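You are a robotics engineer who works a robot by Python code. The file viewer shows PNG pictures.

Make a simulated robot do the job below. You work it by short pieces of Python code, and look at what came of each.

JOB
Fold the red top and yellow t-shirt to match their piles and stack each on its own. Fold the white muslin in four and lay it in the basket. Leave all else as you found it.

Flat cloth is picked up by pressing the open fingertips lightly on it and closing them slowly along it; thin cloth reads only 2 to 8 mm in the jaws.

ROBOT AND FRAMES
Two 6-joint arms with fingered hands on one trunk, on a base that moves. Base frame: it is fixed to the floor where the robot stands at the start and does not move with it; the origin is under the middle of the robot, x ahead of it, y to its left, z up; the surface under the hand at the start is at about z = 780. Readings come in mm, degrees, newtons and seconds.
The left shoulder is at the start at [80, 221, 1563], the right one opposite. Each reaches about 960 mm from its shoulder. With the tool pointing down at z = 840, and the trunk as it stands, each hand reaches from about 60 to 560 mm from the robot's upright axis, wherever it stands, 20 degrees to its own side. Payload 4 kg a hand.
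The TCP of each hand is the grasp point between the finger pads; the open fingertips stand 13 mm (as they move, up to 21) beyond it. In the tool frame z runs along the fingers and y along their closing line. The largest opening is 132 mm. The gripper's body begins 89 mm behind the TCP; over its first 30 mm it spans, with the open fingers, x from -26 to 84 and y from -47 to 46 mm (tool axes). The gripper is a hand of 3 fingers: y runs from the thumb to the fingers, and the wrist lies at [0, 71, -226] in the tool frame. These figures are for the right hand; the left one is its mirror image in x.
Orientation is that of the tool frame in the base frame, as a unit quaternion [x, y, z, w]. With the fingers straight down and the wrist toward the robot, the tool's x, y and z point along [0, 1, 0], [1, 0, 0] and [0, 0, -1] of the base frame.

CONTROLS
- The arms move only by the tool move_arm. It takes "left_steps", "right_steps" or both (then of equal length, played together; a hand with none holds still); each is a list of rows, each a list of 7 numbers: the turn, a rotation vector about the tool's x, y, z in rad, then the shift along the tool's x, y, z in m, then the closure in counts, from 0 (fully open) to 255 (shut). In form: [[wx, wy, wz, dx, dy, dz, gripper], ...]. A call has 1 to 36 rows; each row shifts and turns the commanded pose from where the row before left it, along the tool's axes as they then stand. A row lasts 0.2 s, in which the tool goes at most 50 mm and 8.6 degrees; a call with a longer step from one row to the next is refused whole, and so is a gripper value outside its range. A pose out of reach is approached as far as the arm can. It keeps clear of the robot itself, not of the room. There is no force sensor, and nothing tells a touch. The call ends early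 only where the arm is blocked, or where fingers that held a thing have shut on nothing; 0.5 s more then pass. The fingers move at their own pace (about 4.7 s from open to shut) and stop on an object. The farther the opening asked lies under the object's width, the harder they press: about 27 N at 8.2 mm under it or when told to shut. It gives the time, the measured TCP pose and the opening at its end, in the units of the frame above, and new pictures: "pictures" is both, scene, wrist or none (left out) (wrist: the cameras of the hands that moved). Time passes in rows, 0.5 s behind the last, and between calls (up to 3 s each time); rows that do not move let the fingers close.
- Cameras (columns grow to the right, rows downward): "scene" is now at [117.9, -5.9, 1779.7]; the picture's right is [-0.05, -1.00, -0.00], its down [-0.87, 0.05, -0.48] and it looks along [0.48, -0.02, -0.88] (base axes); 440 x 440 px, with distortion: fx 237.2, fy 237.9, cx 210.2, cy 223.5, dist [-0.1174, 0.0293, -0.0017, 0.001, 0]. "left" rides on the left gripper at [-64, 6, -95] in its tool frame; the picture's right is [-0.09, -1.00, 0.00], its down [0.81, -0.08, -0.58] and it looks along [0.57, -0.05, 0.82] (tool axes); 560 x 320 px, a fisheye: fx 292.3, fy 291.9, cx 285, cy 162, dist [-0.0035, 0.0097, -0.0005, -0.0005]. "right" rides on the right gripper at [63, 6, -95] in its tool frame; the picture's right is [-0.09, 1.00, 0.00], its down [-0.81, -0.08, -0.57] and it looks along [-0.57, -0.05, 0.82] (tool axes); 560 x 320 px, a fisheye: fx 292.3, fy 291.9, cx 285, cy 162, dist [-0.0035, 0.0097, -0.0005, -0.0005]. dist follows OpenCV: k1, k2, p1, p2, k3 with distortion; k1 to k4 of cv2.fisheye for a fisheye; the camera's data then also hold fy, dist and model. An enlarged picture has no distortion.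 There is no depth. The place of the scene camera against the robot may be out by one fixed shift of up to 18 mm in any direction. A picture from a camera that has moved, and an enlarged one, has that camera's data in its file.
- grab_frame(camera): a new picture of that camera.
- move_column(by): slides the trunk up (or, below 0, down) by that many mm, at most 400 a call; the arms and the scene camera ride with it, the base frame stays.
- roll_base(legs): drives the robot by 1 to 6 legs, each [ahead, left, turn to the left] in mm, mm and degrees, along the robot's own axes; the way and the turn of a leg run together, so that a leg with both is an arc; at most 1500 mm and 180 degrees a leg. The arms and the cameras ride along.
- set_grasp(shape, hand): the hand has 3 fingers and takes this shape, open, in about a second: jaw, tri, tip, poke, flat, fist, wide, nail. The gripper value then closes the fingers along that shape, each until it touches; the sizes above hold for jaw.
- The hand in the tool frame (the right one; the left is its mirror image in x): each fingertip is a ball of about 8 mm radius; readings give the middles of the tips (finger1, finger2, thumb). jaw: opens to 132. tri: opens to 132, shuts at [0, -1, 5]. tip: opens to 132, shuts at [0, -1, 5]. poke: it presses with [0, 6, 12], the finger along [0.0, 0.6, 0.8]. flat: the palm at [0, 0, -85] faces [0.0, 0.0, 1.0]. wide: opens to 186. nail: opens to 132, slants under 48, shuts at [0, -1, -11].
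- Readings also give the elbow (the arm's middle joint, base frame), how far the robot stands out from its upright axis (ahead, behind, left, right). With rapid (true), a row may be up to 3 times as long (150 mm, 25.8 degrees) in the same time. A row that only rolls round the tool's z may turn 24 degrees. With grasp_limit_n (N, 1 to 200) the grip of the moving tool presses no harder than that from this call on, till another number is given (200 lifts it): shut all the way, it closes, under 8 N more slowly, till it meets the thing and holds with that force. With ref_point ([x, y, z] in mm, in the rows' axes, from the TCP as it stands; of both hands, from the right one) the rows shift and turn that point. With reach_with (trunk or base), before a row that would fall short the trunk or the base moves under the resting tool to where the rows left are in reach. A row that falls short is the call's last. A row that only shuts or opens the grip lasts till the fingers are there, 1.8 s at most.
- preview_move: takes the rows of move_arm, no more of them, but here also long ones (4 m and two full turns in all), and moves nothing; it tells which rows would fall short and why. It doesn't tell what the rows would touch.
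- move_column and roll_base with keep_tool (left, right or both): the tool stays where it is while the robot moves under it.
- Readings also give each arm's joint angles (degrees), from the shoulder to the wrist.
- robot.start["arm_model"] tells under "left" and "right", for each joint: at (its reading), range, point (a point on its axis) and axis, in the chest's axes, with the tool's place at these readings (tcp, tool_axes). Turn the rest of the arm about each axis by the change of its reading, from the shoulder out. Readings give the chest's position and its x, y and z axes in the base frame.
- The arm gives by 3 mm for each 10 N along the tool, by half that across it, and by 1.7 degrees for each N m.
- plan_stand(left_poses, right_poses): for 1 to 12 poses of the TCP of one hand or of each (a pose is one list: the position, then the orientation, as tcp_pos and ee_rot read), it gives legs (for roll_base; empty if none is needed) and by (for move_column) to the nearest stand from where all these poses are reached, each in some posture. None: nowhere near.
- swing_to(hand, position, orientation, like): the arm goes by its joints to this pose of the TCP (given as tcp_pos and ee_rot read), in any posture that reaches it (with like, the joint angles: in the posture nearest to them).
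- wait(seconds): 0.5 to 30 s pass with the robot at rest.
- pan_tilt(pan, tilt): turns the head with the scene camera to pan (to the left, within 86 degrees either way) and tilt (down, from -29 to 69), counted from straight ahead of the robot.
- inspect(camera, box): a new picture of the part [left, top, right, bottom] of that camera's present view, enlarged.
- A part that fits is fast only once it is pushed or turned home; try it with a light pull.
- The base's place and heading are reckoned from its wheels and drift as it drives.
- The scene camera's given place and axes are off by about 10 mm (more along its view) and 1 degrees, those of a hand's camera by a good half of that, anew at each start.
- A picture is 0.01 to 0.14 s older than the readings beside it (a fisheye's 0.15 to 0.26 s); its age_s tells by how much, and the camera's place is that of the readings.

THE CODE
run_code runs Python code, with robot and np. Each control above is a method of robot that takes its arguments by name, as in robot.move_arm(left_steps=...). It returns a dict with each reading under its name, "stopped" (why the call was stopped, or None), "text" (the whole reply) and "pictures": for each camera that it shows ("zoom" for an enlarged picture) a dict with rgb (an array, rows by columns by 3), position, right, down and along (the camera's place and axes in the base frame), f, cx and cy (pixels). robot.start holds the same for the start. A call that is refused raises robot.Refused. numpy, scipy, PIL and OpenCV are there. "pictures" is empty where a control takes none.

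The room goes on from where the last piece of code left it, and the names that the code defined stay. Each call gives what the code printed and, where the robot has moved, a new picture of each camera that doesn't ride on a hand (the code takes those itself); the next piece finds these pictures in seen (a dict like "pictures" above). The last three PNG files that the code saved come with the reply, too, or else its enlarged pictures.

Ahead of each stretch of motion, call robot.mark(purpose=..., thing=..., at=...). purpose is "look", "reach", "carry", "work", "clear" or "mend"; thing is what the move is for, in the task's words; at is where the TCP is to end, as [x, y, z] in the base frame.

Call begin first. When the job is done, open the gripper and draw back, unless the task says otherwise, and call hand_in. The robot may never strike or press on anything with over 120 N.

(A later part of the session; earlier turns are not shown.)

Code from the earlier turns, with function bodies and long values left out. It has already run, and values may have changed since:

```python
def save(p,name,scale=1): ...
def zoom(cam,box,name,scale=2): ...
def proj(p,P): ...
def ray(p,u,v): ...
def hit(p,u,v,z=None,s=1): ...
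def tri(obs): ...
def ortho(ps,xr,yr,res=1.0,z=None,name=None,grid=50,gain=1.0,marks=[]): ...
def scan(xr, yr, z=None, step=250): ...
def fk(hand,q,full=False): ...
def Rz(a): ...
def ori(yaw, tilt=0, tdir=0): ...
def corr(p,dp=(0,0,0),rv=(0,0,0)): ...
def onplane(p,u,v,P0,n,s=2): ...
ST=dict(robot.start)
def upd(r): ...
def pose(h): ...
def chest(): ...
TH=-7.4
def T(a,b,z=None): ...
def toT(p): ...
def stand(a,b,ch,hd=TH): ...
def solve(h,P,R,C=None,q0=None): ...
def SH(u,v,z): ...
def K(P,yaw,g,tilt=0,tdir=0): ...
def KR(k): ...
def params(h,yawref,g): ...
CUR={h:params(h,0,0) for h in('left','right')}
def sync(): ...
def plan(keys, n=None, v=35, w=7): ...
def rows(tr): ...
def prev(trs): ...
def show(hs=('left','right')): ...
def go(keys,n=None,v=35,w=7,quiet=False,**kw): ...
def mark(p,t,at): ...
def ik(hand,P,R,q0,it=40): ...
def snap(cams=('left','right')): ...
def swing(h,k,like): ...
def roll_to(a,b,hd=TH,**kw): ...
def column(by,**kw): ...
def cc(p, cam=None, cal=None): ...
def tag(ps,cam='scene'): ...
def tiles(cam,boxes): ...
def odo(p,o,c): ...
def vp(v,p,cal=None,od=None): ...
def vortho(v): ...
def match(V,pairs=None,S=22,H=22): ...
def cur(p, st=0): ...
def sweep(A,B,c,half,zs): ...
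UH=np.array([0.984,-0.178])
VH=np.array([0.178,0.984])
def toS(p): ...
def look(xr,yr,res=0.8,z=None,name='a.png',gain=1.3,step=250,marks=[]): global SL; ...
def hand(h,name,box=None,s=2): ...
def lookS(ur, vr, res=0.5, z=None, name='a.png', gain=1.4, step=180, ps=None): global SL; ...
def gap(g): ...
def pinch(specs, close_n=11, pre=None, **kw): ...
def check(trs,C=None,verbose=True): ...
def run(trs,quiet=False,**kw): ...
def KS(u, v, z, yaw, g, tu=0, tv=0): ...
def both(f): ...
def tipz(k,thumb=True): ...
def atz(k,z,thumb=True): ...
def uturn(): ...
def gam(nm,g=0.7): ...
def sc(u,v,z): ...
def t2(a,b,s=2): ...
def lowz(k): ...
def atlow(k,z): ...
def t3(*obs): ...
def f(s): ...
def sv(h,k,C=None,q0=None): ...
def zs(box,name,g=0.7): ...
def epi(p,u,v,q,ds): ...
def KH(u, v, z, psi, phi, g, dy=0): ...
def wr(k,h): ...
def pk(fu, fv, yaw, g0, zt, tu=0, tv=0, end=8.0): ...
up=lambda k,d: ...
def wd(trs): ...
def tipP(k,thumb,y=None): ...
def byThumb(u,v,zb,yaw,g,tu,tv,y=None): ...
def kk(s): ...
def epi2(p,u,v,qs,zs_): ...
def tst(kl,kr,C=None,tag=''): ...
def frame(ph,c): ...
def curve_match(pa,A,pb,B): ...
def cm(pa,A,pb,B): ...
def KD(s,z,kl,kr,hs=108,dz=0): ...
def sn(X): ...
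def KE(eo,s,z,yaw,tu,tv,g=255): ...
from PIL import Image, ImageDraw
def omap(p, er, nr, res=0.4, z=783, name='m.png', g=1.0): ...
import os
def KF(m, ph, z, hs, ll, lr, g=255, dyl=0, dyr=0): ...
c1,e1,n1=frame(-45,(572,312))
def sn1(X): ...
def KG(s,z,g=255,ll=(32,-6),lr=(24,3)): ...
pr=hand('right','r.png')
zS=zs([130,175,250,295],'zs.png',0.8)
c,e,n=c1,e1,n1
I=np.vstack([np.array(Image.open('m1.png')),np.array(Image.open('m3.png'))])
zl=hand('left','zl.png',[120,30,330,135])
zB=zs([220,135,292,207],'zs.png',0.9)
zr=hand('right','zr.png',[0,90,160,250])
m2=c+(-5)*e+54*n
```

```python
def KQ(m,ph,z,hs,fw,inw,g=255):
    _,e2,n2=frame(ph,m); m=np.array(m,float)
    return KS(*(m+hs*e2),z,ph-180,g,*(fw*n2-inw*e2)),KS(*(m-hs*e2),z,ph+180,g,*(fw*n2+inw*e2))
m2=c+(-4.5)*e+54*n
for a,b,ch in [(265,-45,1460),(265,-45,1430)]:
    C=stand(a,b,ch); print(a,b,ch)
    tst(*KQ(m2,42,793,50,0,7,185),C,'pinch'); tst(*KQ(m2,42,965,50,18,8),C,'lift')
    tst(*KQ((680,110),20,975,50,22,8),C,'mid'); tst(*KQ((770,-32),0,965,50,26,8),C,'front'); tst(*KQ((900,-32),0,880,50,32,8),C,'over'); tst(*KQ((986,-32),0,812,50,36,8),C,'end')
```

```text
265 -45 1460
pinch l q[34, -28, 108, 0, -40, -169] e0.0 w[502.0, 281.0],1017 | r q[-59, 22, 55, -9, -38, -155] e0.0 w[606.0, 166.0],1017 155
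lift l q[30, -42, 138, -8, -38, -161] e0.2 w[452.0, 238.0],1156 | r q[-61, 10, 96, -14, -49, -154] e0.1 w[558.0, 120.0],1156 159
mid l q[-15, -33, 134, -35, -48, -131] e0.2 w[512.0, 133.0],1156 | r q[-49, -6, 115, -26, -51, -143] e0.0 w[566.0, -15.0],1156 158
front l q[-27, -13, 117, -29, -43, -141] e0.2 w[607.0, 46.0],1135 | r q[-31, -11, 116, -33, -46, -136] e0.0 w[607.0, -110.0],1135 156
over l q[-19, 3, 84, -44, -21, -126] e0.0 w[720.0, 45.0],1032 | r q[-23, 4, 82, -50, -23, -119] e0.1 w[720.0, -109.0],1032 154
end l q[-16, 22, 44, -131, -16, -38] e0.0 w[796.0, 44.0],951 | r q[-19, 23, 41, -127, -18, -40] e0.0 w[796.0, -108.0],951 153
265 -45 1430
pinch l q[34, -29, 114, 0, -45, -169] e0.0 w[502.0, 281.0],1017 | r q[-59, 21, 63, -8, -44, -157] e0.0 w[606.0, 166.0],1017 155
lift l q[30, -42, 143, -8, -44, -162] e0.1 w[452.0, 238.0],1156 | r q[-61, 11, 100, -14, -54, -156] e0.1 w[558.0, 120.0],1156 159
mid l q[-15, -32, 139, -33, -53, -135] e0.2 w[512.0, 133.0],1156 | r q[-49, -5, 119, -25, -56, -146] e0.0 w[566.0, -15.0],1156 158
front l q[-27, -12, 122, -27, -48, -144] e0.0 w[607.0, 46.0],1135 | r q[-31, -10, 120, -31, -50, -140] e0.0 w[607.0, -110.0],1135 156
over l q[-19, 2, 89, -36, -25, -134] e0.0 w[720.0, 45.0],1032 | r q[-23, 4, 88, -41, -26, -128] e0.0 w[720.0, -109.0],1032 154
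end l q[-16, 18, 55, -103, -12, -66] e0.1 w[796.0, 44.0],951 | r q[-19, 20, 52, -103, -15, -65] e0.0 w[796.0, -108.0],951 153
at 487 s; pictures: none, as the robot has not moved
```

```python
import itertools
for a,b,hd,ch in [(262,-28,0,1430),(262,-28,5,1430),(275,-20,4,1430),(275,-20,4,1460),(262,-10,8,1430)]:
    C=stand(a,b,ch,TH+hd); print(a,b,hd,ch)
    tst(*KQ(m2,42,793,50,0,7,185),C,'pinch'); tst(*KQ(m2+[10,5],40,960,50,8,8),C,'lift')
    tst(*KQ((986,-32),0,815,50,24,8),C,'end24'); tst(*KQ((986,-32),0,815,50,30,8),C,'end30')
```

```text
262 -28 0 1430
pinch l q[29, -30, 115, -5, -44, -162] e0.0 w[502.0, 281.0],1017 | r q[-58, 18, 66, -7, -45, -159] e0.0 w[606.0, 166.0],1017 155
lift l q[28, -33, 142, -4, -61, -165] e0.0 w[487.0, 272.0],1172 | r q[-58, 15, 96, -8, -64, -159] e0.1 w[591.0, 148.0],1172 161
end24 l q[-17, 23, 54, -38, -17, -130] e0.1 w[830.0, 46.0],991 | r q[-16, 23, 55, -34, -17, -133] e0.0 w[830.0, -110.0],991 157
end30 l q[-18, 21, 54, -65, -13, -103] e0.1 w[812.0, 46.0],973 | r q[-16, 20, 55, -62, -12, -107] e0.0 w[812.0, -110.0],973 155
262 -28 5 1430
pinch l q[19, -28, 113, -9, -46, -156] e0.1 w[502.0, 281.0],1017 | r q[-54, 15, 71, -8, -46, -157] e0.0 w[606.0, 166.0],1017 155
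lift l q[19, -30, 140, -7, -63, -160] e0.0 w[487.0, 272.0],1172 | r q[-54, 13, 100, -10, -65, -157] e0.1 w[591.0, 148.0],1172 161
end24 l q[-22, 28, 46, -45, -15, -123] e0.0 w[830.0, 46.0],991 | r q[-10, 19, 61, -30, -18, -138] e0.0 w[830.0, -110.0],991 157
end30 l q[-23, 26, 47, -76, -12, -92] e0.0 w[812.0, 46.0],973 | r q[-11, 16, 61, -54, -13, -115] e0.2 w[812.0, -110.0],973 155
275 -20 4 1430
pinch l q[21, -31, 115, -9, -45, -156] e0.1 w[502.0, 281.0],1017 | r q[-56, 13, 73, -8, -47, -156] e0.0 w[606.0, 166.0],1017 155
lift l q[20, -33, 142, -7, -61, -160] e0.0 w[487.0, 272.0],1172 | r q[-56, 11, 102, -10, -66, -157] e0.1 w[591.0, 148.0],1172 161
end24 l q[-22, 25, 52, -42, -17, -125] e0.0 w[830.0, 46.0],991 | r q[-11, 17, 64, -28, -19, -141] e0.0 w[830.0, -110.0],991 157
end30 l q[-23, 22, 52, -69, -14, -98] e0.1 w[812.0, 46.0],973 | r q[-12, 14, 64, -50, -13, -118] e0.3 w[812.0, -110.0],973 155
275 -20 4 1460
pinch l q[21, -30, 109, -9, -40, -155] e0.1 w[502.0, 281.0],1017 | r q[-56, 15, 66, -9, -41, -155] e0.0 w[606.0, 166.0],1017 155
lift l q[20, -34, 138, -8, -55, -159] e0.3 w[487.0, 272.0],1172 | r q[-56, 10, 98, -10, -61, -156] e0.0 w[591.0, 148.0],1172 161
end24 l q[-22, 28, 41, -65, -13, -101] e0.2 w[830.0, 46.0],991 | r q[-11, 19, 56, -40, -14, -128] e0.0 w[830.0, -110.0],991 157
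end30 l q[-23, 26, 41, -100, -13, -66] e0.1 w[812.0, 46.0],973 | r q[-12, 17, 56, -76, -10, -92] e0.3 w[812.0, -110.0],973 155
262 -10 8 1430
pinch l q[9, -27, 113, -14, -47, -147] e0.0 w[502.0, 281.0],1017 | r q[-51, 11, 77, -7, -48, -158] e0.0 w[606.0, 166.0],1017 155
lift l q[8, -29, 140, -13, -64, -153] e0.0 w[487.0, 272.0],1172 | r q[-51, 9, 105, -9, -66, -158] e0.1 w[591.0, 148.0],1172 161
end24 l q[-27, 33, 38, -59, -14, -108] e0.1 w[830.0, 46.0],991 | r q[-5, 15, 66, -22, -18, -147] e0.0 w[830.0, -110.0],991 157
end30 l q[-27, 31, 39, -90, -14, -77] e0.0 w[812.0, 46.0],973 | r q[-6, 13, 66, -43, -12, -126] e0.1 w[812.0, -110.0],973 155
at 487 s; pictures: none, as the robot has not moved
```

```python
mark('reach','white muslin',SH(*(toS(CUR['left'][:3])+[199,-252]),870)); roll_to(270,-28); show()
zS=zs([60,170,220,330],'zs.png',0.8); zB=zs([160,150,260,250],'zb.png',0.9)
```

```text
roll None [273.4, -69.6, -7.2] [280.1 -33.8]
left pos [858.0, 65.7, 870.0] cmd [858.   65.7 870.  -57.2  13.4 -17.5 190. ] w 33.2 tips [[-11.6, 24.7, 5.3], [12.2, 25.0, 5.4], [0.5, -26.2, 4.1]] q [-0.6, 13.3, 0.0, 83.5, -15.4, -106.9, -52.0]
right pos [650.4, -96.2, 870.4] cmd [650.4 -96.2 870.4 127.8   9.8 -12.8 190. ] w 33.2 tips [[12.0, 24.8, 5.7], [-12.8, 23.7, 4.6], [-0.2, -25.1, 3.6]] q [-58.1, 1.6, 0.0, 91.7, -56.1, -102.6, -85.5]
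base [273.4, -69.6, -7.2] chest [272.0, -67.9, 1459.8] t 490.2
at 490 s; pictures: scene, zs.png, zb.png
```

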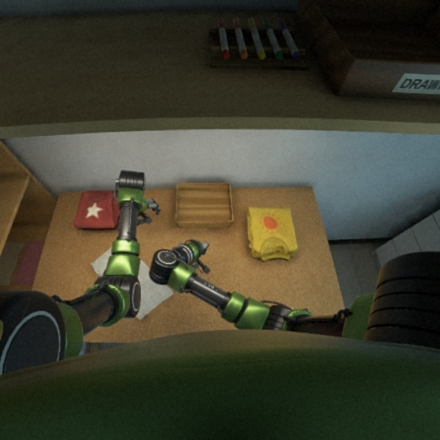

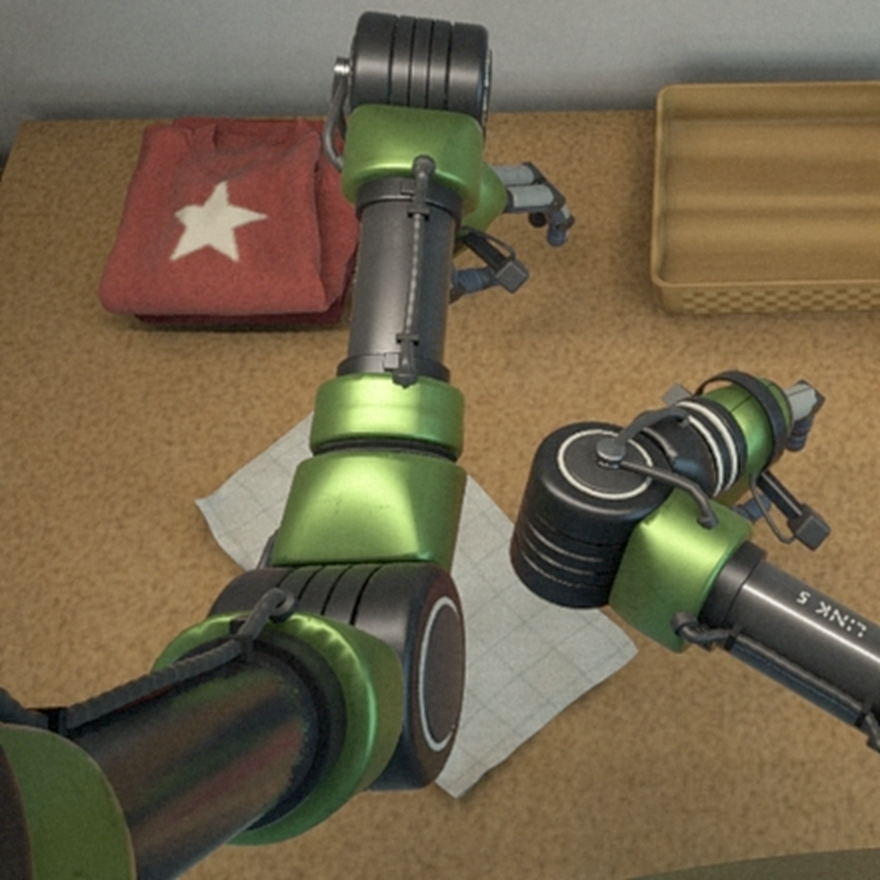

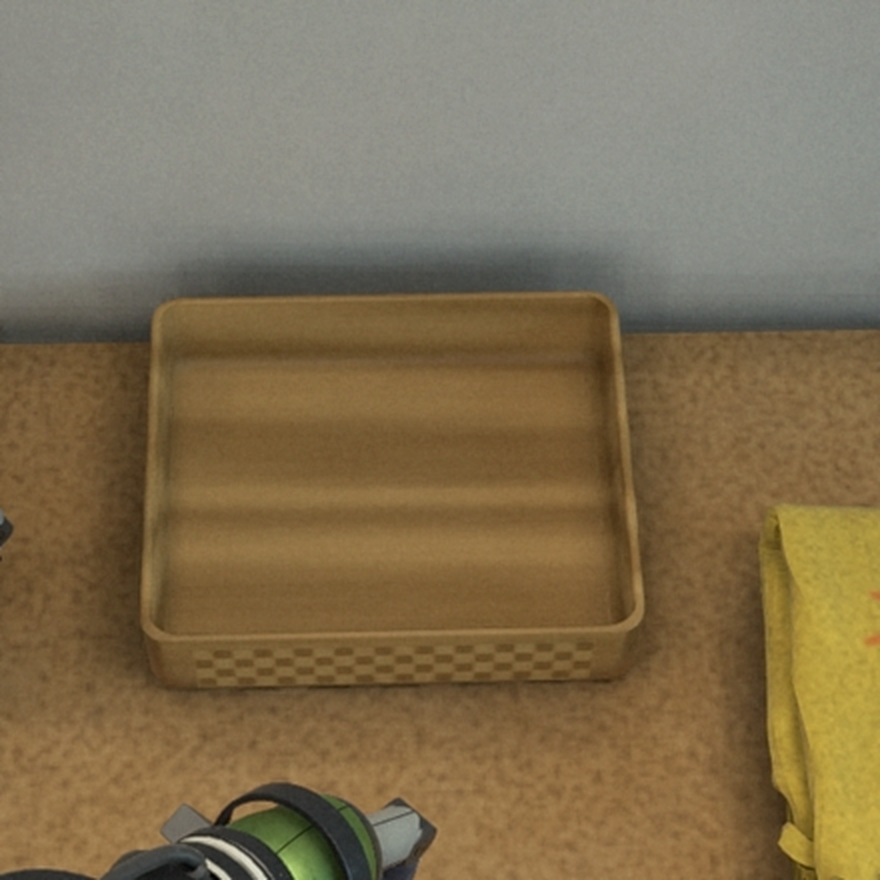

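```python
print([sn(hit(zS,*uv,z,2)) for uv,z in [((637,651),785),((457,797),787),((195,501),792),((470,476),785),((313,412),785)]])
print('base',[toS(hit(zB,*uv,781,2)).tolist() for uv in [(175,687),(400,684),(610,680)]])
print('rim',[toS(hit(zB,*uv,834,2)).tolist() for uv in [(400,636),(400,295),(147,580),(157,340),(637,580),(616,340)]])
print('floor',[toS(hit(zB,*uv,785,2)).tolist() for uv in [(220,360),(570,355),(176,400),(168,600),(598,400),(610,600)]], 'wall',toS(hit(zB,750,332,781,2)))
```

```text
[[-174.0, 141.0, 785.0], [-155.0, -10.0, 787.0], [153.0, -9.0, 792.0], [19.0, 145.0, 785.0], [152.0, 95.0, 785.0]]
base [[825.5, 69.3], [823.1, -42.1], [821.3, -146.6]]
rim [[821.7, -42.2], [1022.4, -49.4], [856.6, 77.9], [997.9, 75.8], [848.0, -157.3], [990.0, -159.2]]
floor [[1019.9, 47.6], [1016.7, -141.0], [994.7, 70.9], [872.9, 73.1], [986.8, -153.8], [864.6, -149.9]] wall [1031.6 -241.2]
at 490 s; pictures: none, as the robot has not moved
```

```python
print(CUR['left'].round(1),CUR['right'].round(1))
m2=c+(-5)*e+57*n
hL,hR=KQ(m2,42,862,50,0,7,184)
mL=KS(700,290,880,-92,186,8,-12); mR=KS(660,70,872,170,186,4,-2)
trs=plan({'left':[mL,hL],'right':[mR,hR]},n=[8,8]); ok=check(trs); print(wd(trs))
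r=robot.preview_move(**{h+'_steps':rows(t) for h,t in trs.items()}); print(r['text'])
if ok and 'every row' in r['text'] and wd(trs).min()>150:
    mark('reach','white muslin',hL); run(trs); column(-30); show()
    pl=hand('left','l.png'); pr=hand('right','r.png')
```

```text
[858.   65.7 870.  -57.2  13.4 -17.5 190. ] [650.4 -96.2 870.4 127.8   9.8 -12.8 190. ]
left 16 rows; min [  -1.  -32.   82.  -26. -107. -165.] max [ 30.  14. 122.  -3. -50. -52.] maxstep 9.0 bad []
right 16 rows; min [ -58.    2.   75.  -56. -102. -159.] max [-57.  17.  93.  -7. -52. -86.] maxstep 7.0 bad []
[283. 274. 263. 251. 240. 229. 220. 211. 200. 187. 173. 159. 149. 144. 144. 149. 155.]
left hand would fall short: row 13, 14, 15, 16 (row 13: the arm would meet the robot's body; short by 17.0 mm and 6.0 degrees; no clear posture reaches the last pose from here; it does with the base 0.0 mm ahead and 100.0 to the left; it does with the tool turned by [-8.0, 12.0, -2.0] degrees about the base axes; with reach_with the robot looks for a place from which the rows are in reach)
left fingertips at the last pose, as now bent (base frame): [[583.0, 224.0, 856.0], [597.0, 204.0, 859.0], [632.0, 243.0, 858.0]]
right fingertips at the last pose, as now bent (base frame): [[652.0, 122.0, 856.0], [639.0, 142.0, 859.0], [687.0, 160.0, 858.0]]
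at 490 s; pictures: scene
```

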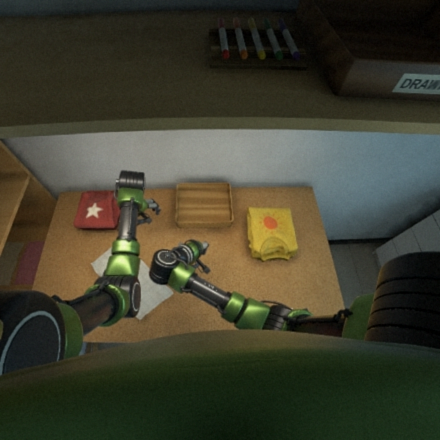

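```python
def virt(k,da,db,dh):
    # where pose k would lie for the present stand if the base had moved by (da,db) in the table frame and turned dh
    x,y,h=ST['robot x, y, heading']; k=k.copy(); o=np.array([x,y,0.]); d=np.r_[da*UH+db*VH,0]
    k[:3]=o+Rz(-dh)@(k[:3]-o-d); k[3]-=dh; k[4:6]=(Rz(-dh)@np.r_[k[4:6],0])[:2]; return k
def pv(KLs,KRs,nn=4):
    trs={'left':np.concatenate([[CUR['left']]]+[np.linspace(a,b,nn+1)[1:] for a,b in zip([CUR['left']]+KLs[:-1],KLs)]),'right':np.concatenate([[CUR['right']]]+[np.linspace(a,b,nn+1)[1:] for a,b in zip([CUR['right']]+KRs[:-1],KRs)])}
    t=robot.preview_move(**{h+'_steps':rows(t) for h,t in trs.items()})['text']
    return ' / '.join(l[:150] for l in t.split('\n') if 'fingertips' not in l)
pk2=KQ(m2,42,793,50,0,7,184); lf=KQ(m2+[15,0],38,960,50,6,8)
print('left only',robot.preview_move(left_steps=rows(np.array([CUR['left'],KS(700,330,880,-92,186,8,-12),hL])))['text'][:200])
for da,db,dh in [(0,0,8),(0,0,15),(0,0,22),(0,40,0),(0,40,10),(-40,0,10),(-40,30,10),(0,80,0)]:
    V=lambda k: virt(k,da,db,dh)
    print((da,db,dh),pv([V(mL),V(hL),V(pk2[0]),V(lf[0])],[V(mR),V(hR),V(pk2[1]),V(lf[1])]))
```

```text
left only left hand would fall short: row 2 (row 2: the arm would meet the robot's body; short by 48.0 mm and 18.0 degrees; no clear posture reaches the last pose from here; it does with the base 0.0 mm ahead a
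(0, 0, 8) left hand would fall short: row 8, 9, 10, 11, 12, 13, 14, 15, 16 (row 8: the arm would meet the robot's body; short by 8.0 mm and 3.0 degrees; the las
(0, 0, 15) every row is in reach
(0, 0, 22) every row is in reach
(0, 40, 0) left hand would fall short: row 8, 9, 10, 11, 12, 13, 14, 15, 16 (row 8: the arm would meet the robot's body; short by 30.0 mm and 11.0 degrees; no cl
(0, 40, 10) every row is in reach
(-40, 0, 10) every row is in reach
(-40, 30, 10) every row is in reach
(0, 80, 0) every row is in reach
at 490 s; pictures: scene
```

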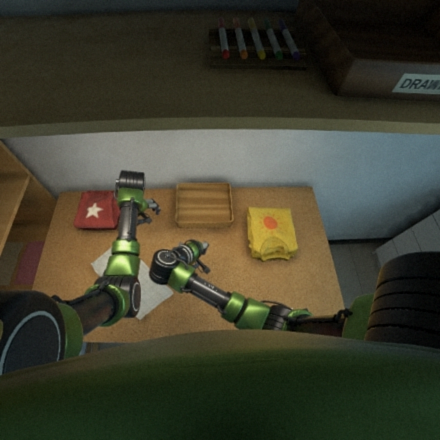

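```python
for hd,ch in [(13,1430),(13,1400),(15,1420)]:
    C=stand(280,-34,ch,TH+hd); print(hd,ch)
    tst(*pk2,C,'pinch'); tst(*lf,C,'lift'); tst(*KQ((770,-36),0,960,50,20,8),C,'front'); tst(*KQ((988,-36),0,815,50,24,8),C,'end24'); tst(*KQ((988,-36),0,815,50,30,8),C,'end30')
for dh in (12,14):
    def V(k): k=virt(k,0,0,dh); k[2]+=35; return k
    seq=[(mL-np.r_[0,0,35,0,0,0,0],mR-np.r_[0,0,35,0,0,0,0]),(hL,hR),pk2,lf,KQ((690,110),20,965,50,16,8),KQ((780,-36),0,960,50,20,8),KQ((900,-36),0,880,50,22,8),KQ((988,-36),0,815,50,24,8)]
    print(dh,pv([V(k[0]) for k in seq],[V(k[1]) for k in seq]))
```

```text
13 1430
pinch l q[9, -26, 112, -11, -47, -153] e0.0 w[504.0, 278.0],1017 | r q[-50, 10, 78, -11, -49, -152] e0.1 w[608.0, 163.0],1017 155
lift l q[8, -25, 138, -7, -67, -160] e0.0 w[500.0, 274.0],1175 | r q[-50, 9, 106, -13, -70, -152] e0.0 w[599.0, 146.0],1175 162
front l q[-39, -2, 114, -22, -55, -148] e0.0 w[626.0, 43.0],1146 | r q[-15, -19, 129, -23, -54, -145] e0.0 w[626.0, -115.0],1146 158
end24 l q[-30, 33, 38, -55, -13, -112] e0.1 w[832.0, 42.0],991 | r q[-2, 10, 73, -25, -21, -143] e0.0 w[832.0, -114.0],991 157
end30 l q[-30, 30, 40, -90, -12, -78] e0.1 w[814.0, 42.0],973 | r q[-3, 8, 73, -45, -15, -124] e0.0 w[814.0, -114.0],973 155
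13 1400
pinch l q[9, -26, 118, -10, -52, -154] e0.0 w[504.0, 278.0],1017 | r q[-50, 9, 84, -10, -54, -153] e0.1 w[608.0, 163.0],1017 155
lift l q[8, -23, 142, -7, -73, -161] e0.0 w[500.0, 274.0],1175 | r q[-50, 11, 109, -13, -75, -154] e0.0 w[599.0, 146.0],1175 162
front l q[-39, -1, 118, -21, -60, -150] e0.0 w[626.0, 43.0],1146 | r q[-15, -18, 133, -22, -59, -148] e0.0 w[626.0, -115.0],1146 158
end24 l q[-30, 30, 49, -35, -18, -133] e0.0 w[832.0, 42.0],991 | r q[-2, 9, 79, -21, -26, -148] e0.2 w[832.0, -114.0],991 157
end30 l q[-30, 27, 50, -58, -14, -110] e0.0 w[814.0, 42.0],973 | r q[-3, 7, 79, -34, -19, -136] e0.0 w[814.0, -114.0],973 155
15 1420
pinch l q[6, -25, 113, -11, -49, -152] e0.0 w[504.0, 278.0],1017 | r q[-49, 8, 82, -11, -51, -152] e0.1 w[608.0, 163.0],1017 155
lift l q[5, -23, 139, -8, -70, -159] e0.3 w[500.0, 274.0],1175 | r q[-49, 8, 108, -13, -72, -152] e0.0 w[599.0, 146.0],1175 162
front l q[-41, -1, 114, -21, -56, -149] e0.0 w[626.0, 43.0],1146 | r q[-12, -20, 132, -23, -55, -146] e0.0 w[626.0, -115.0],1146 158
end24 l q[-32, 34, 38, -51, -13, -116] e0.1 w[832.0, 42.0],991 | r q[0, 9, 77, -22, -23, -146] e0.0 w[832.0, -114.0],991 157
end30 l q[-32, 31, 40, -84, -12, -84] e0.1 w[814.0, 42.0],973 | r q[-1, 6, 76, -39, -16, -131] e0.0 w[814.0, -114.0],973 155
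12 every row is in reach
14 every row is in reach
at 490 s; pictures: scene
```

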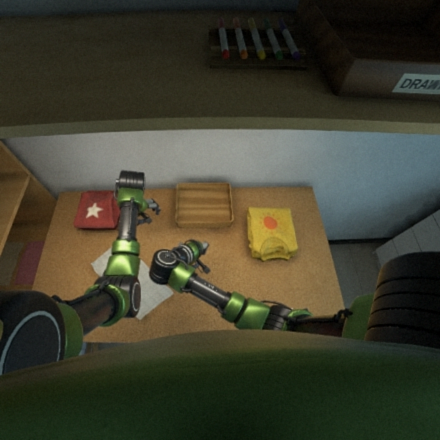

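```python
mark('reach','white muslin',hL); roll_to(280,-34,TH+13.3); show()
zS=zs([60,130,300,370],'zs.png',0.8)
hL,hR=KQ(m2,42,885,50,0,7,184)
mL=KS(668,335,884,-88,186,6,-14); mR=KS(650,135,880,182,186,4,0)
trs=plan({'left':[mL,hL],'right':[mR,hR]},n=[8,8]); ok=check(trs); print(wd(trs))
r=robot.preview_move(**{h+'_steps':rows(t) for h,t in trs.items()}); print(r['text'][:300])
if ok and 'every row' in r['text'] and wd(trs).min()>148:
    run(trs); column(-50); show()
    pl=hand('left','l.png'); pr=hand('right','r.png')
```

```text
roll None [272.3, -68.0, 6.2] [278.8 -32.4]
left pos [812.6, 195.2, 869.9] cmd [812.6 195.2 869.9 -44.1  16.9 -14.  190. ] w 33.2 tips [[-11.6, 24.7, 5.3], [12.2, 25.0, 5.4], [0.5, -26.2, 4.1]] q [-0.6, 13.4, 0.0, 83.5, -15.4, -106.9, -52.0]
right pos [647.4, -9.7, 870.2] cmd [647.4  -9.7 870.2 141.1  12.5 -10.2 190. ] w 33.2 tips [[12.0, 24.8, 5.7], [-12.8, 23.7, 4.6], [-0.2, -25.1, 3.6]] q [-58.1, 1.6, 0.0, 91.7, -56.1, -102.6, -85.5]
base [272.3, -68.0, 6.2] chest [272.6, -68.8, 1459.8] t 491.6
left 16 rows; min [  -1.  -25.   82.  -25. -107. -154.] max [  8.  14. 122. -10. -58. -52.] maxstep 8.0 bad []
right 16 rows; min [ -57.    2.   89.  -56. -102. -155.] max [-49.   9.  96.  -9. -59. -86.] maxstep 6.0 bad []
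[283. 277. 269. 260. 250. 239. 229. 218. 206. 193. 178. 164. 154. 148. 147. 150. 155.]
every row is in reach
left fingertips at the last pose, as now bent (base frame): [[583.0, 224.0, 878.0], [596.0, 205.0, 881.0], [632.0, 244.0, 881.0]]
right fingertips at the last pose, as now bent (base frame): [[652.0, 123.0, 879.0], [639.0, 143.0, 882.0], [687.0, 161.0, 881.0]]
at 492 s; pictures: scene, zs.png
```

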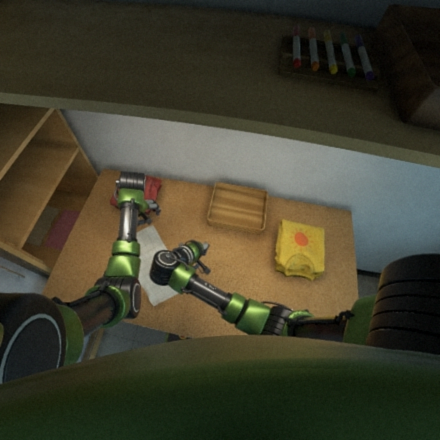

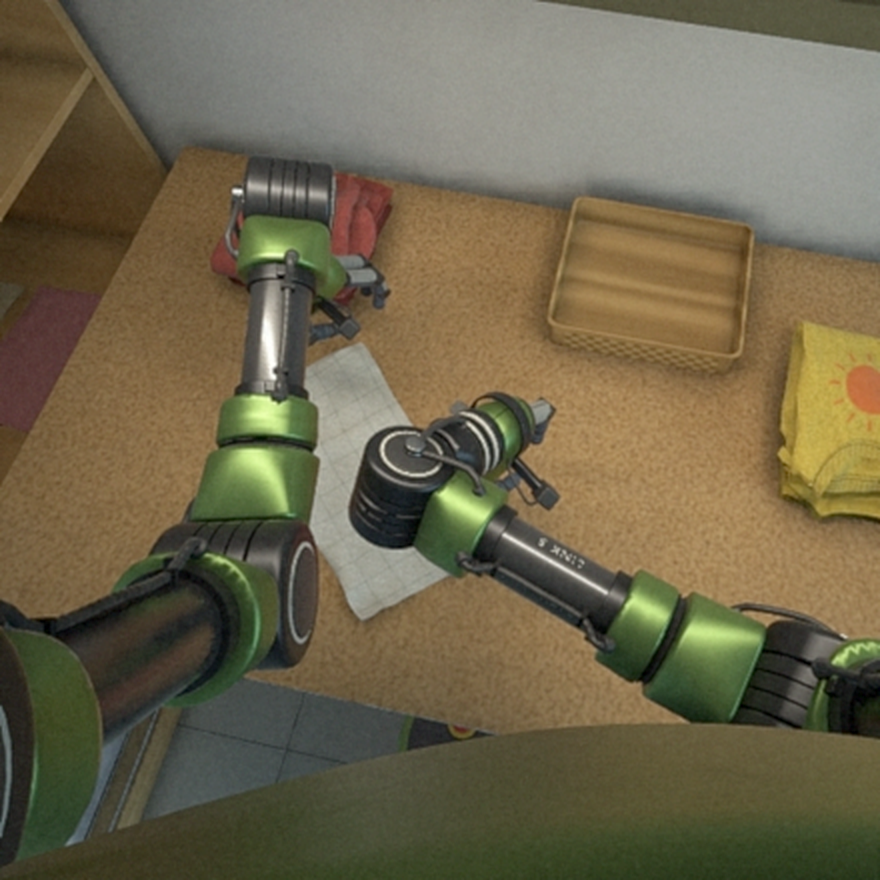

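```python
print([sn(hit(zS,*uv,z,2)) for uv,z in [((362,344),785),((361,618),787)]])
mL=KS(660,345,884,-94,186,6,-15); mR=KS(655,125,880,186,186,2,3)
trs=plan({'left':[mL,hL],'right':[mR,hR]},n=[8,8]); ok=check(trs); print(wd(trs))
if ok:
    run(trs); column(-50); show()
    pl=hand('left','l.png'); pr=hand('right','r.png')
```

```text
[[140.0, 148.0, 785.0], [-155.0, -9.0, 787.0]]
left 17 rows; min [  -1.  -25.   82.  -24. -107. -154.] max [ 10.  14. 122. -10. -58. -52.] maxstep 8.0 bad []
right 17 rows; min [ -57.   -1.   89.  -56. -102. -155.] max [-49.   9. 100.  -9. -59. -86.] maxstep 5.0 bad []
[283. 278. 271. 265. 258. 253. 249. 245. 241. 236. 226. 212. 196. 180. 168. 159. 155. 155.]
left pos [609.9, 229.7, 884.8] cmd [ 609.8  228.7  885.  -145.4    4.    -5.8  184. ] w 36.3 tips [[-12.1, 26.5, 5.5], [12.3, 26.4, 5.5], [-0.3, -27.2, 4.6]] q [8.2, -25.8, 0.0, 122.7, -9.2, -57.2, -154.8]
right pos [666.6, 147.1, 885.4] cmd [666.6 146.4 885.  214.6  -4.    5.8 184. ] w 36.5 tips [[12.2, 25.6, 5.3], [-11.4, 27.0, 5.0], [0.4, -26.7, 4.4]] q [-49.4, 9.3, 0.0, 89.4, -9.5, -59.1, -154.8]
base [272.3, -68.0, 6.2] chest [270.9, -67.6, 1459.8] t 495.4
column None [270.9, -67.8, 1409.9]
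left pos [609.6, 229.8, 834.9] cmd [ 609.6  229.8  834.9 -145.4    4.1   -5.9  184. ] w 36.3 tips [[-12.1, 26.5, 5.5], [12.3, 26.4, 5.5], [-0.3, -27.2, 4.6]] q [8.4, -25.8, 0.0, 122.7, -9.1, -57.3, -154.9]
right pos [666.5, 147.3, 835.4] cmd [666.5 147.3 835.4 214.6  -4.    5.7 184. ] w 36.5 tips [[12.2, 25.6, 5.3], [-11.4, 27.0, 5.0], [0.4, -26.7, 4.4]] q [-49.4, 9.3, 0.0, 89.3, -9.5, -59.1, -154.7]
base [272.3, -68.0, 6.2] chest [270.9, -67.8, 1409.9] t 496.7
at 497 s; pictures: scene, l.png, r.png
```

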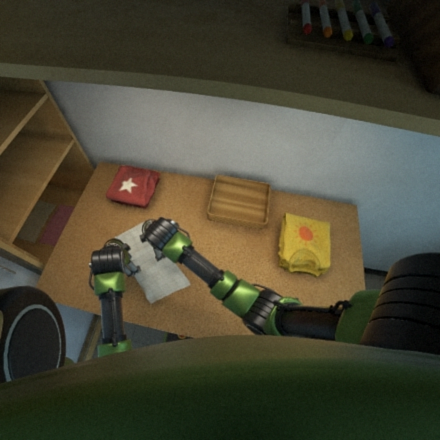

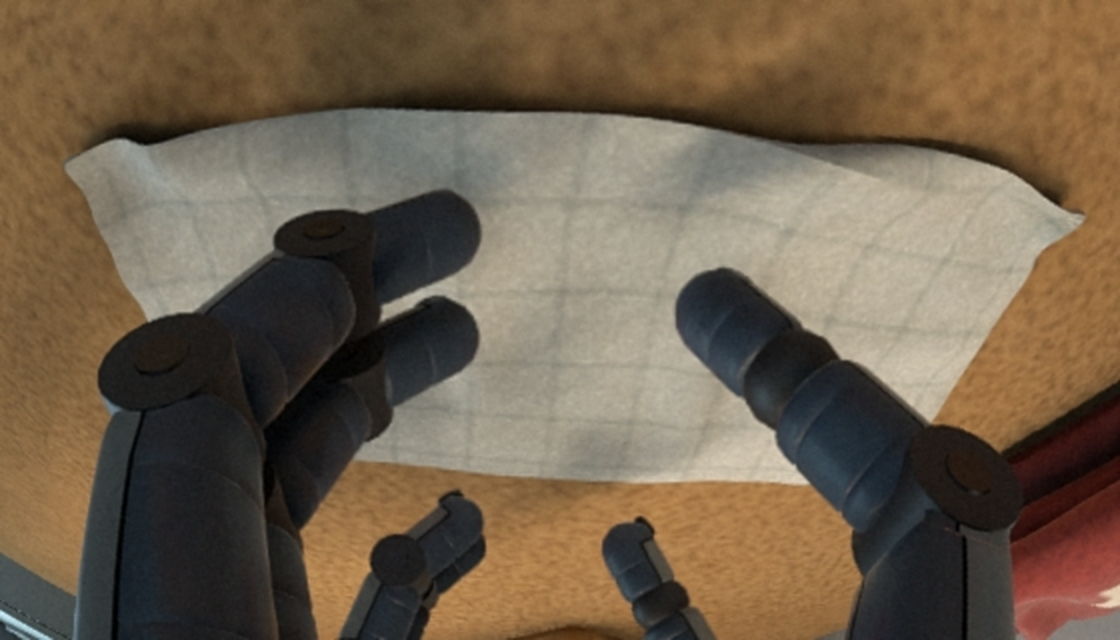

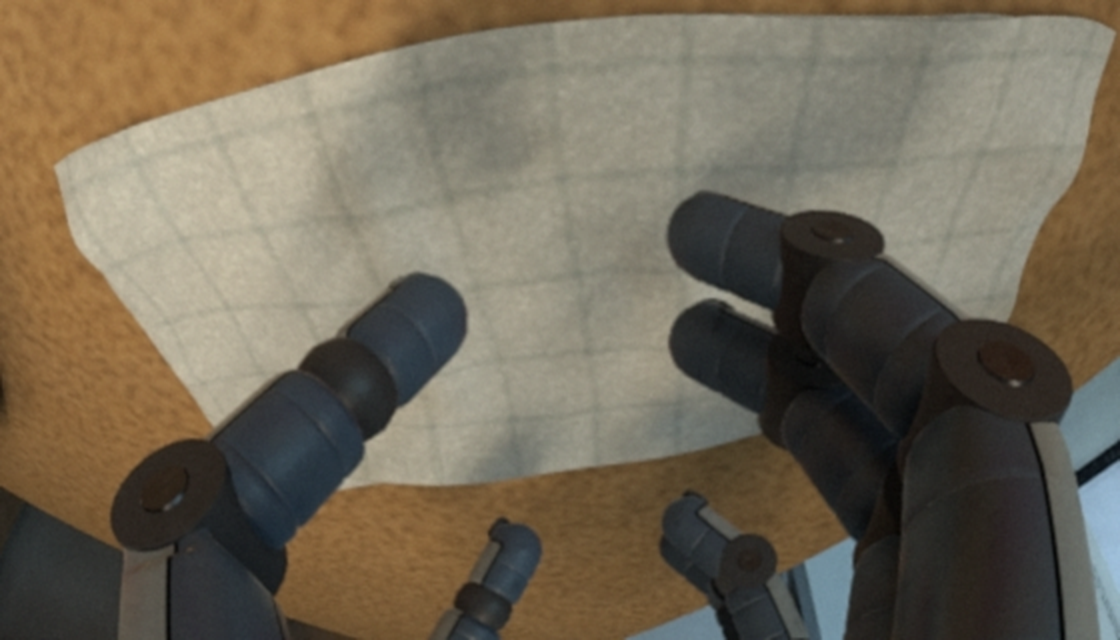

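```python
omap(pl,(-200,200),(-60,180),z=786,name='m1.png',g=0.8); omap(pr,(-200,200),(-60,180),z=786,name='m3.png',g=0.8)
I=np.vstack([np.array(Image.open('m1.png')),np.array(Image.open('m3.png'))]); Image.fromarray(I).save('m1.png'); os.remove('m3.png')
print(sn(pose('left')[0]),sn(pose('right')[0]))
for a,b in [((pl,572,205),(pr,594,412)),((pl,565,292),(pr,586,350)),((pl,560,355),(pr,576,275)),((pl,555,425),(pr,564,178)),((pl,552,478),(pr,553,22))]:
    X,er=tri([(a[0],a[1]/2,a[2]/2),(b[0],b[1]/2,b[2]/2)]); print(sn(X),er)
```

```text
[-2.0, 6.0, 835.0] [-7.0, 106.0, 835.0]
[-3.0, 13.0, 783.0] [0.5, 0.5]
[-4.0, 43.0, 782.0] [0.0, 0.0]
[-5.0, 72.0, 780.0] [0.4, 0.4]
[-6.0, 106.0, 784.0] [1.2, 1.2]
[-8.0, 145.0, 782.0] [3.1, 3.1]
at 497 s; pictures: m1.png
```

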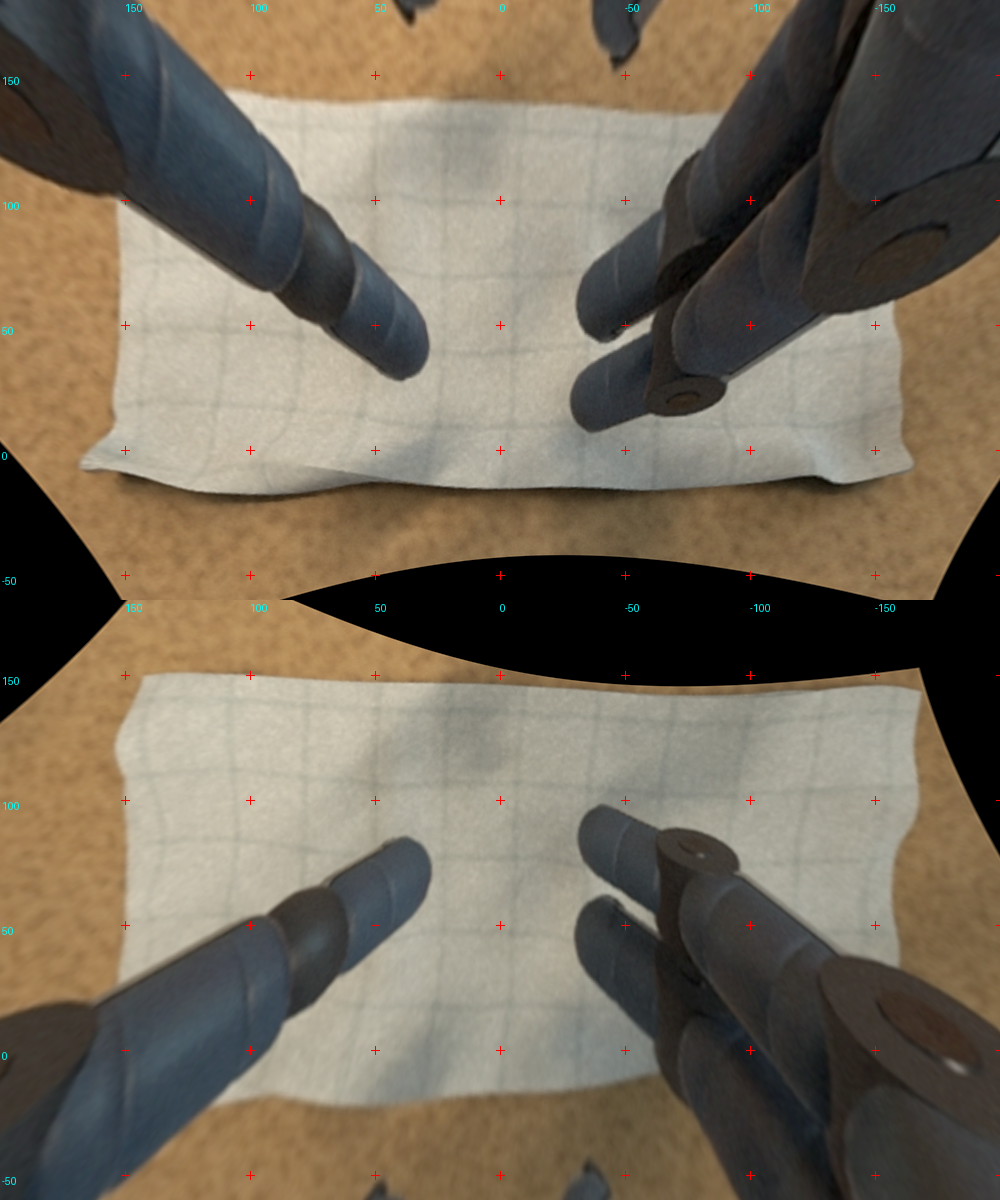

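```python
m2=c+(-5)*e+56.5*n
a0=KQ(m2,42.5,793,50.5,0,7,180); a1=KQ(m2,42.5,793,50.5,0,7,255)
qL0,qR0=[atz(k,780.4) for k in a0]; qL1,qR1=[atz(k,780.6) for k in a1]
print(sn(qL0[:3]),sn(qR0[:3]),tipz(qL0,False))
trs=plan({'left':[up(qL0,10),qL0,qL0,qL1,qL1],'right':[up(qR0,10),qR0,qR0,qR1,qR1]},n=[2,2,1,10,2]); ok=check(trs); print(wd(trs))
mark('reach','white muslin',qL1); run(trs)
pl=hand('left','l.png'); pr=hand('right','r.png')
```

```text
[-3.0, 6.0, 793.0] [-7.0, 107.0, 793.0] 778.1435309578252
left 17 rows; min [   7.  -25.  115.  -11.  -57. -154.] max [   8.  -25.  122.  -10.  -51. -152.] maxstep 3.0 bad []
right 17 rows; min [ -49.   10.   81.   -9.  -59. -155.] max [ -49.   10.   89.   -9.  -52. -155.] maxstep 3.0 bad []
[156. 156. 156. 156. 156. 156. 156. 156. 156. 156. 156. 156. 156. 156. 156. 156. 156. 156.]
left pos [609.0, 228.8, 795.1] cmd [ 608.9  229.2  792.8 -144.9    4.    -5.7  255. ] w 7.6 tips [[-12.4, 8.7, 2.6], [12.5, 4.2, 2.3], [-0.7, -2.7, -0.9]] q [7.6, -25.7, 0.0, 115.9, -11.2, -50.6, -152.0]
right pos [666.4, 146.3, 793.5] cmd [667.  146.6 792.8 215.1  -4.    5.7 255. ] w 6.8 tips [[11.5, 6.3, 2.7], [-12.7, 5.8, 2.5], [0.1, -3.0, -0.8]] q [-49.2, 9.5, 0.0, 82.1, -9.7, -52.1, -154.1]
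base [272.3, -68.0, 6.2] chest [270.0, -68.3, 1409.9] t 501.4
at 501 s; pictures: scene, l.png, r.png
```

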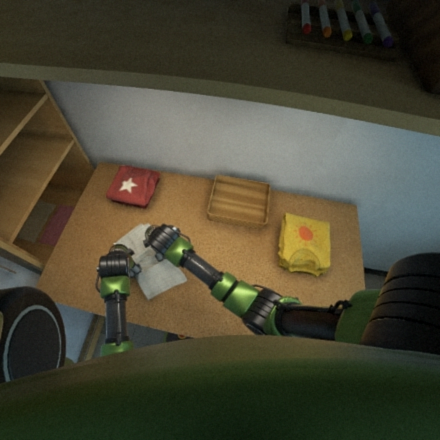

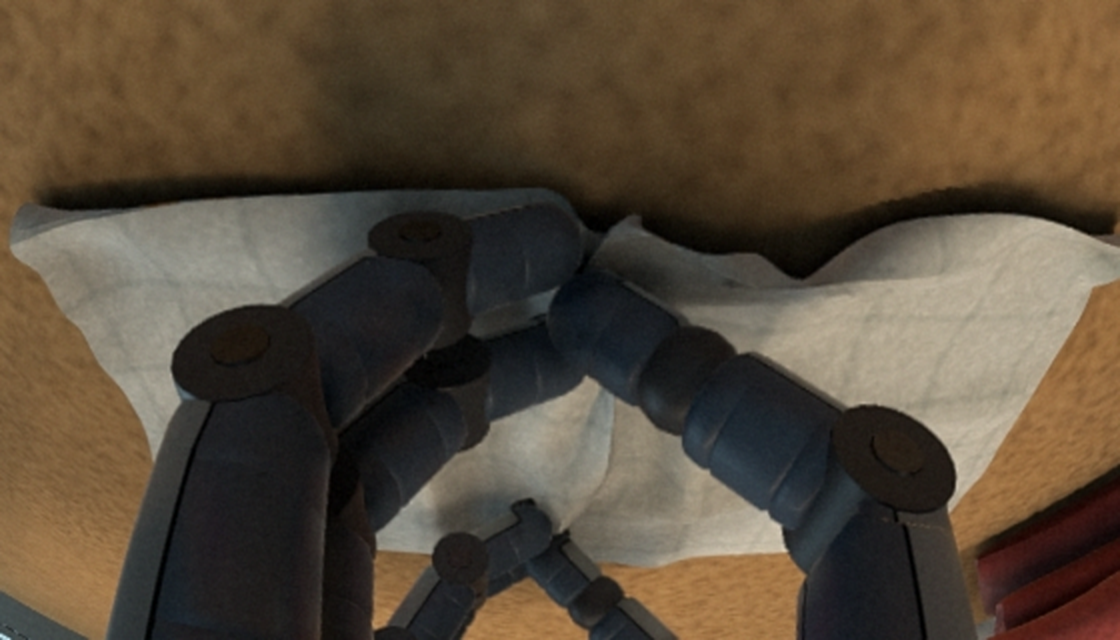

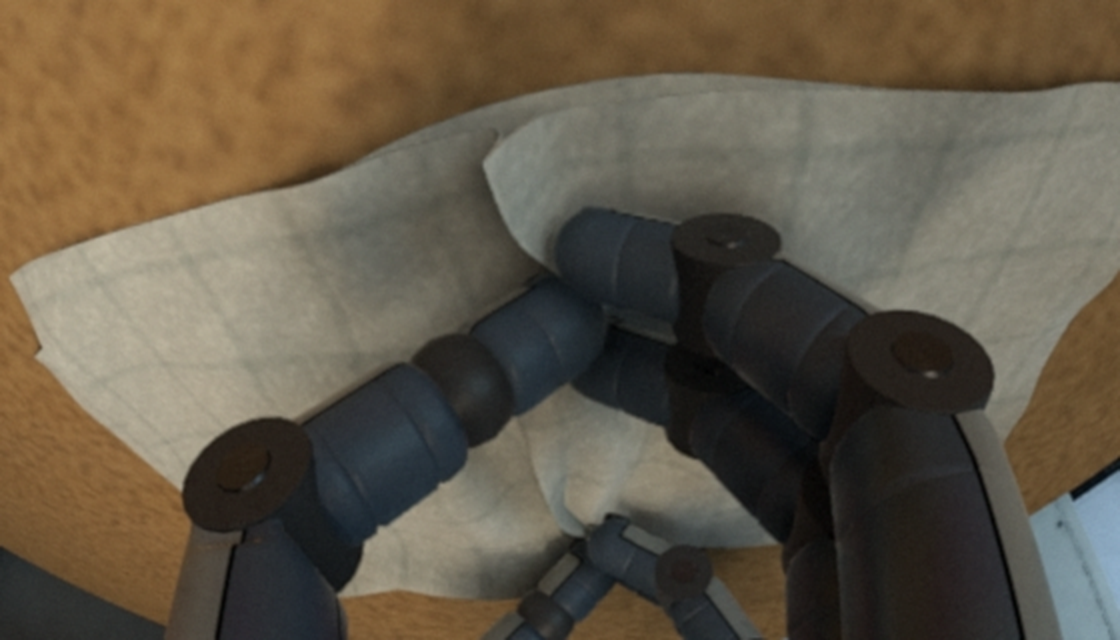

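```python
zr=hand('right','zr.png',[170,10,390,170]); gam('zr.png',0.7)
zl=hand('left','zl.png',[200,160,380,320]); gam('zl.png',0.7)
zS=zs([100,205,200,305],'zs.png',0.8)
print([sn(hit(pr,*uv,782,2)) for uv in [(360,160),(450,118),(560,87),(680,73),(800,80),(10,277),(35,356),(300,185)]])
```

```text
[[23.0, 138.0, 782.0], [5.0, 142.0, 782.0], [-13.0, 144.0, 782.0], [-32.0, 144.0, 782.0], [-52.0, 142.0, 782.0], [137.0, 135.0, 782.0], [155.0, 108.0, 782.0], [36.0, 136.0, 782.0]]
at 501 s; pictures: zr.png, zl.png, zs.png
```

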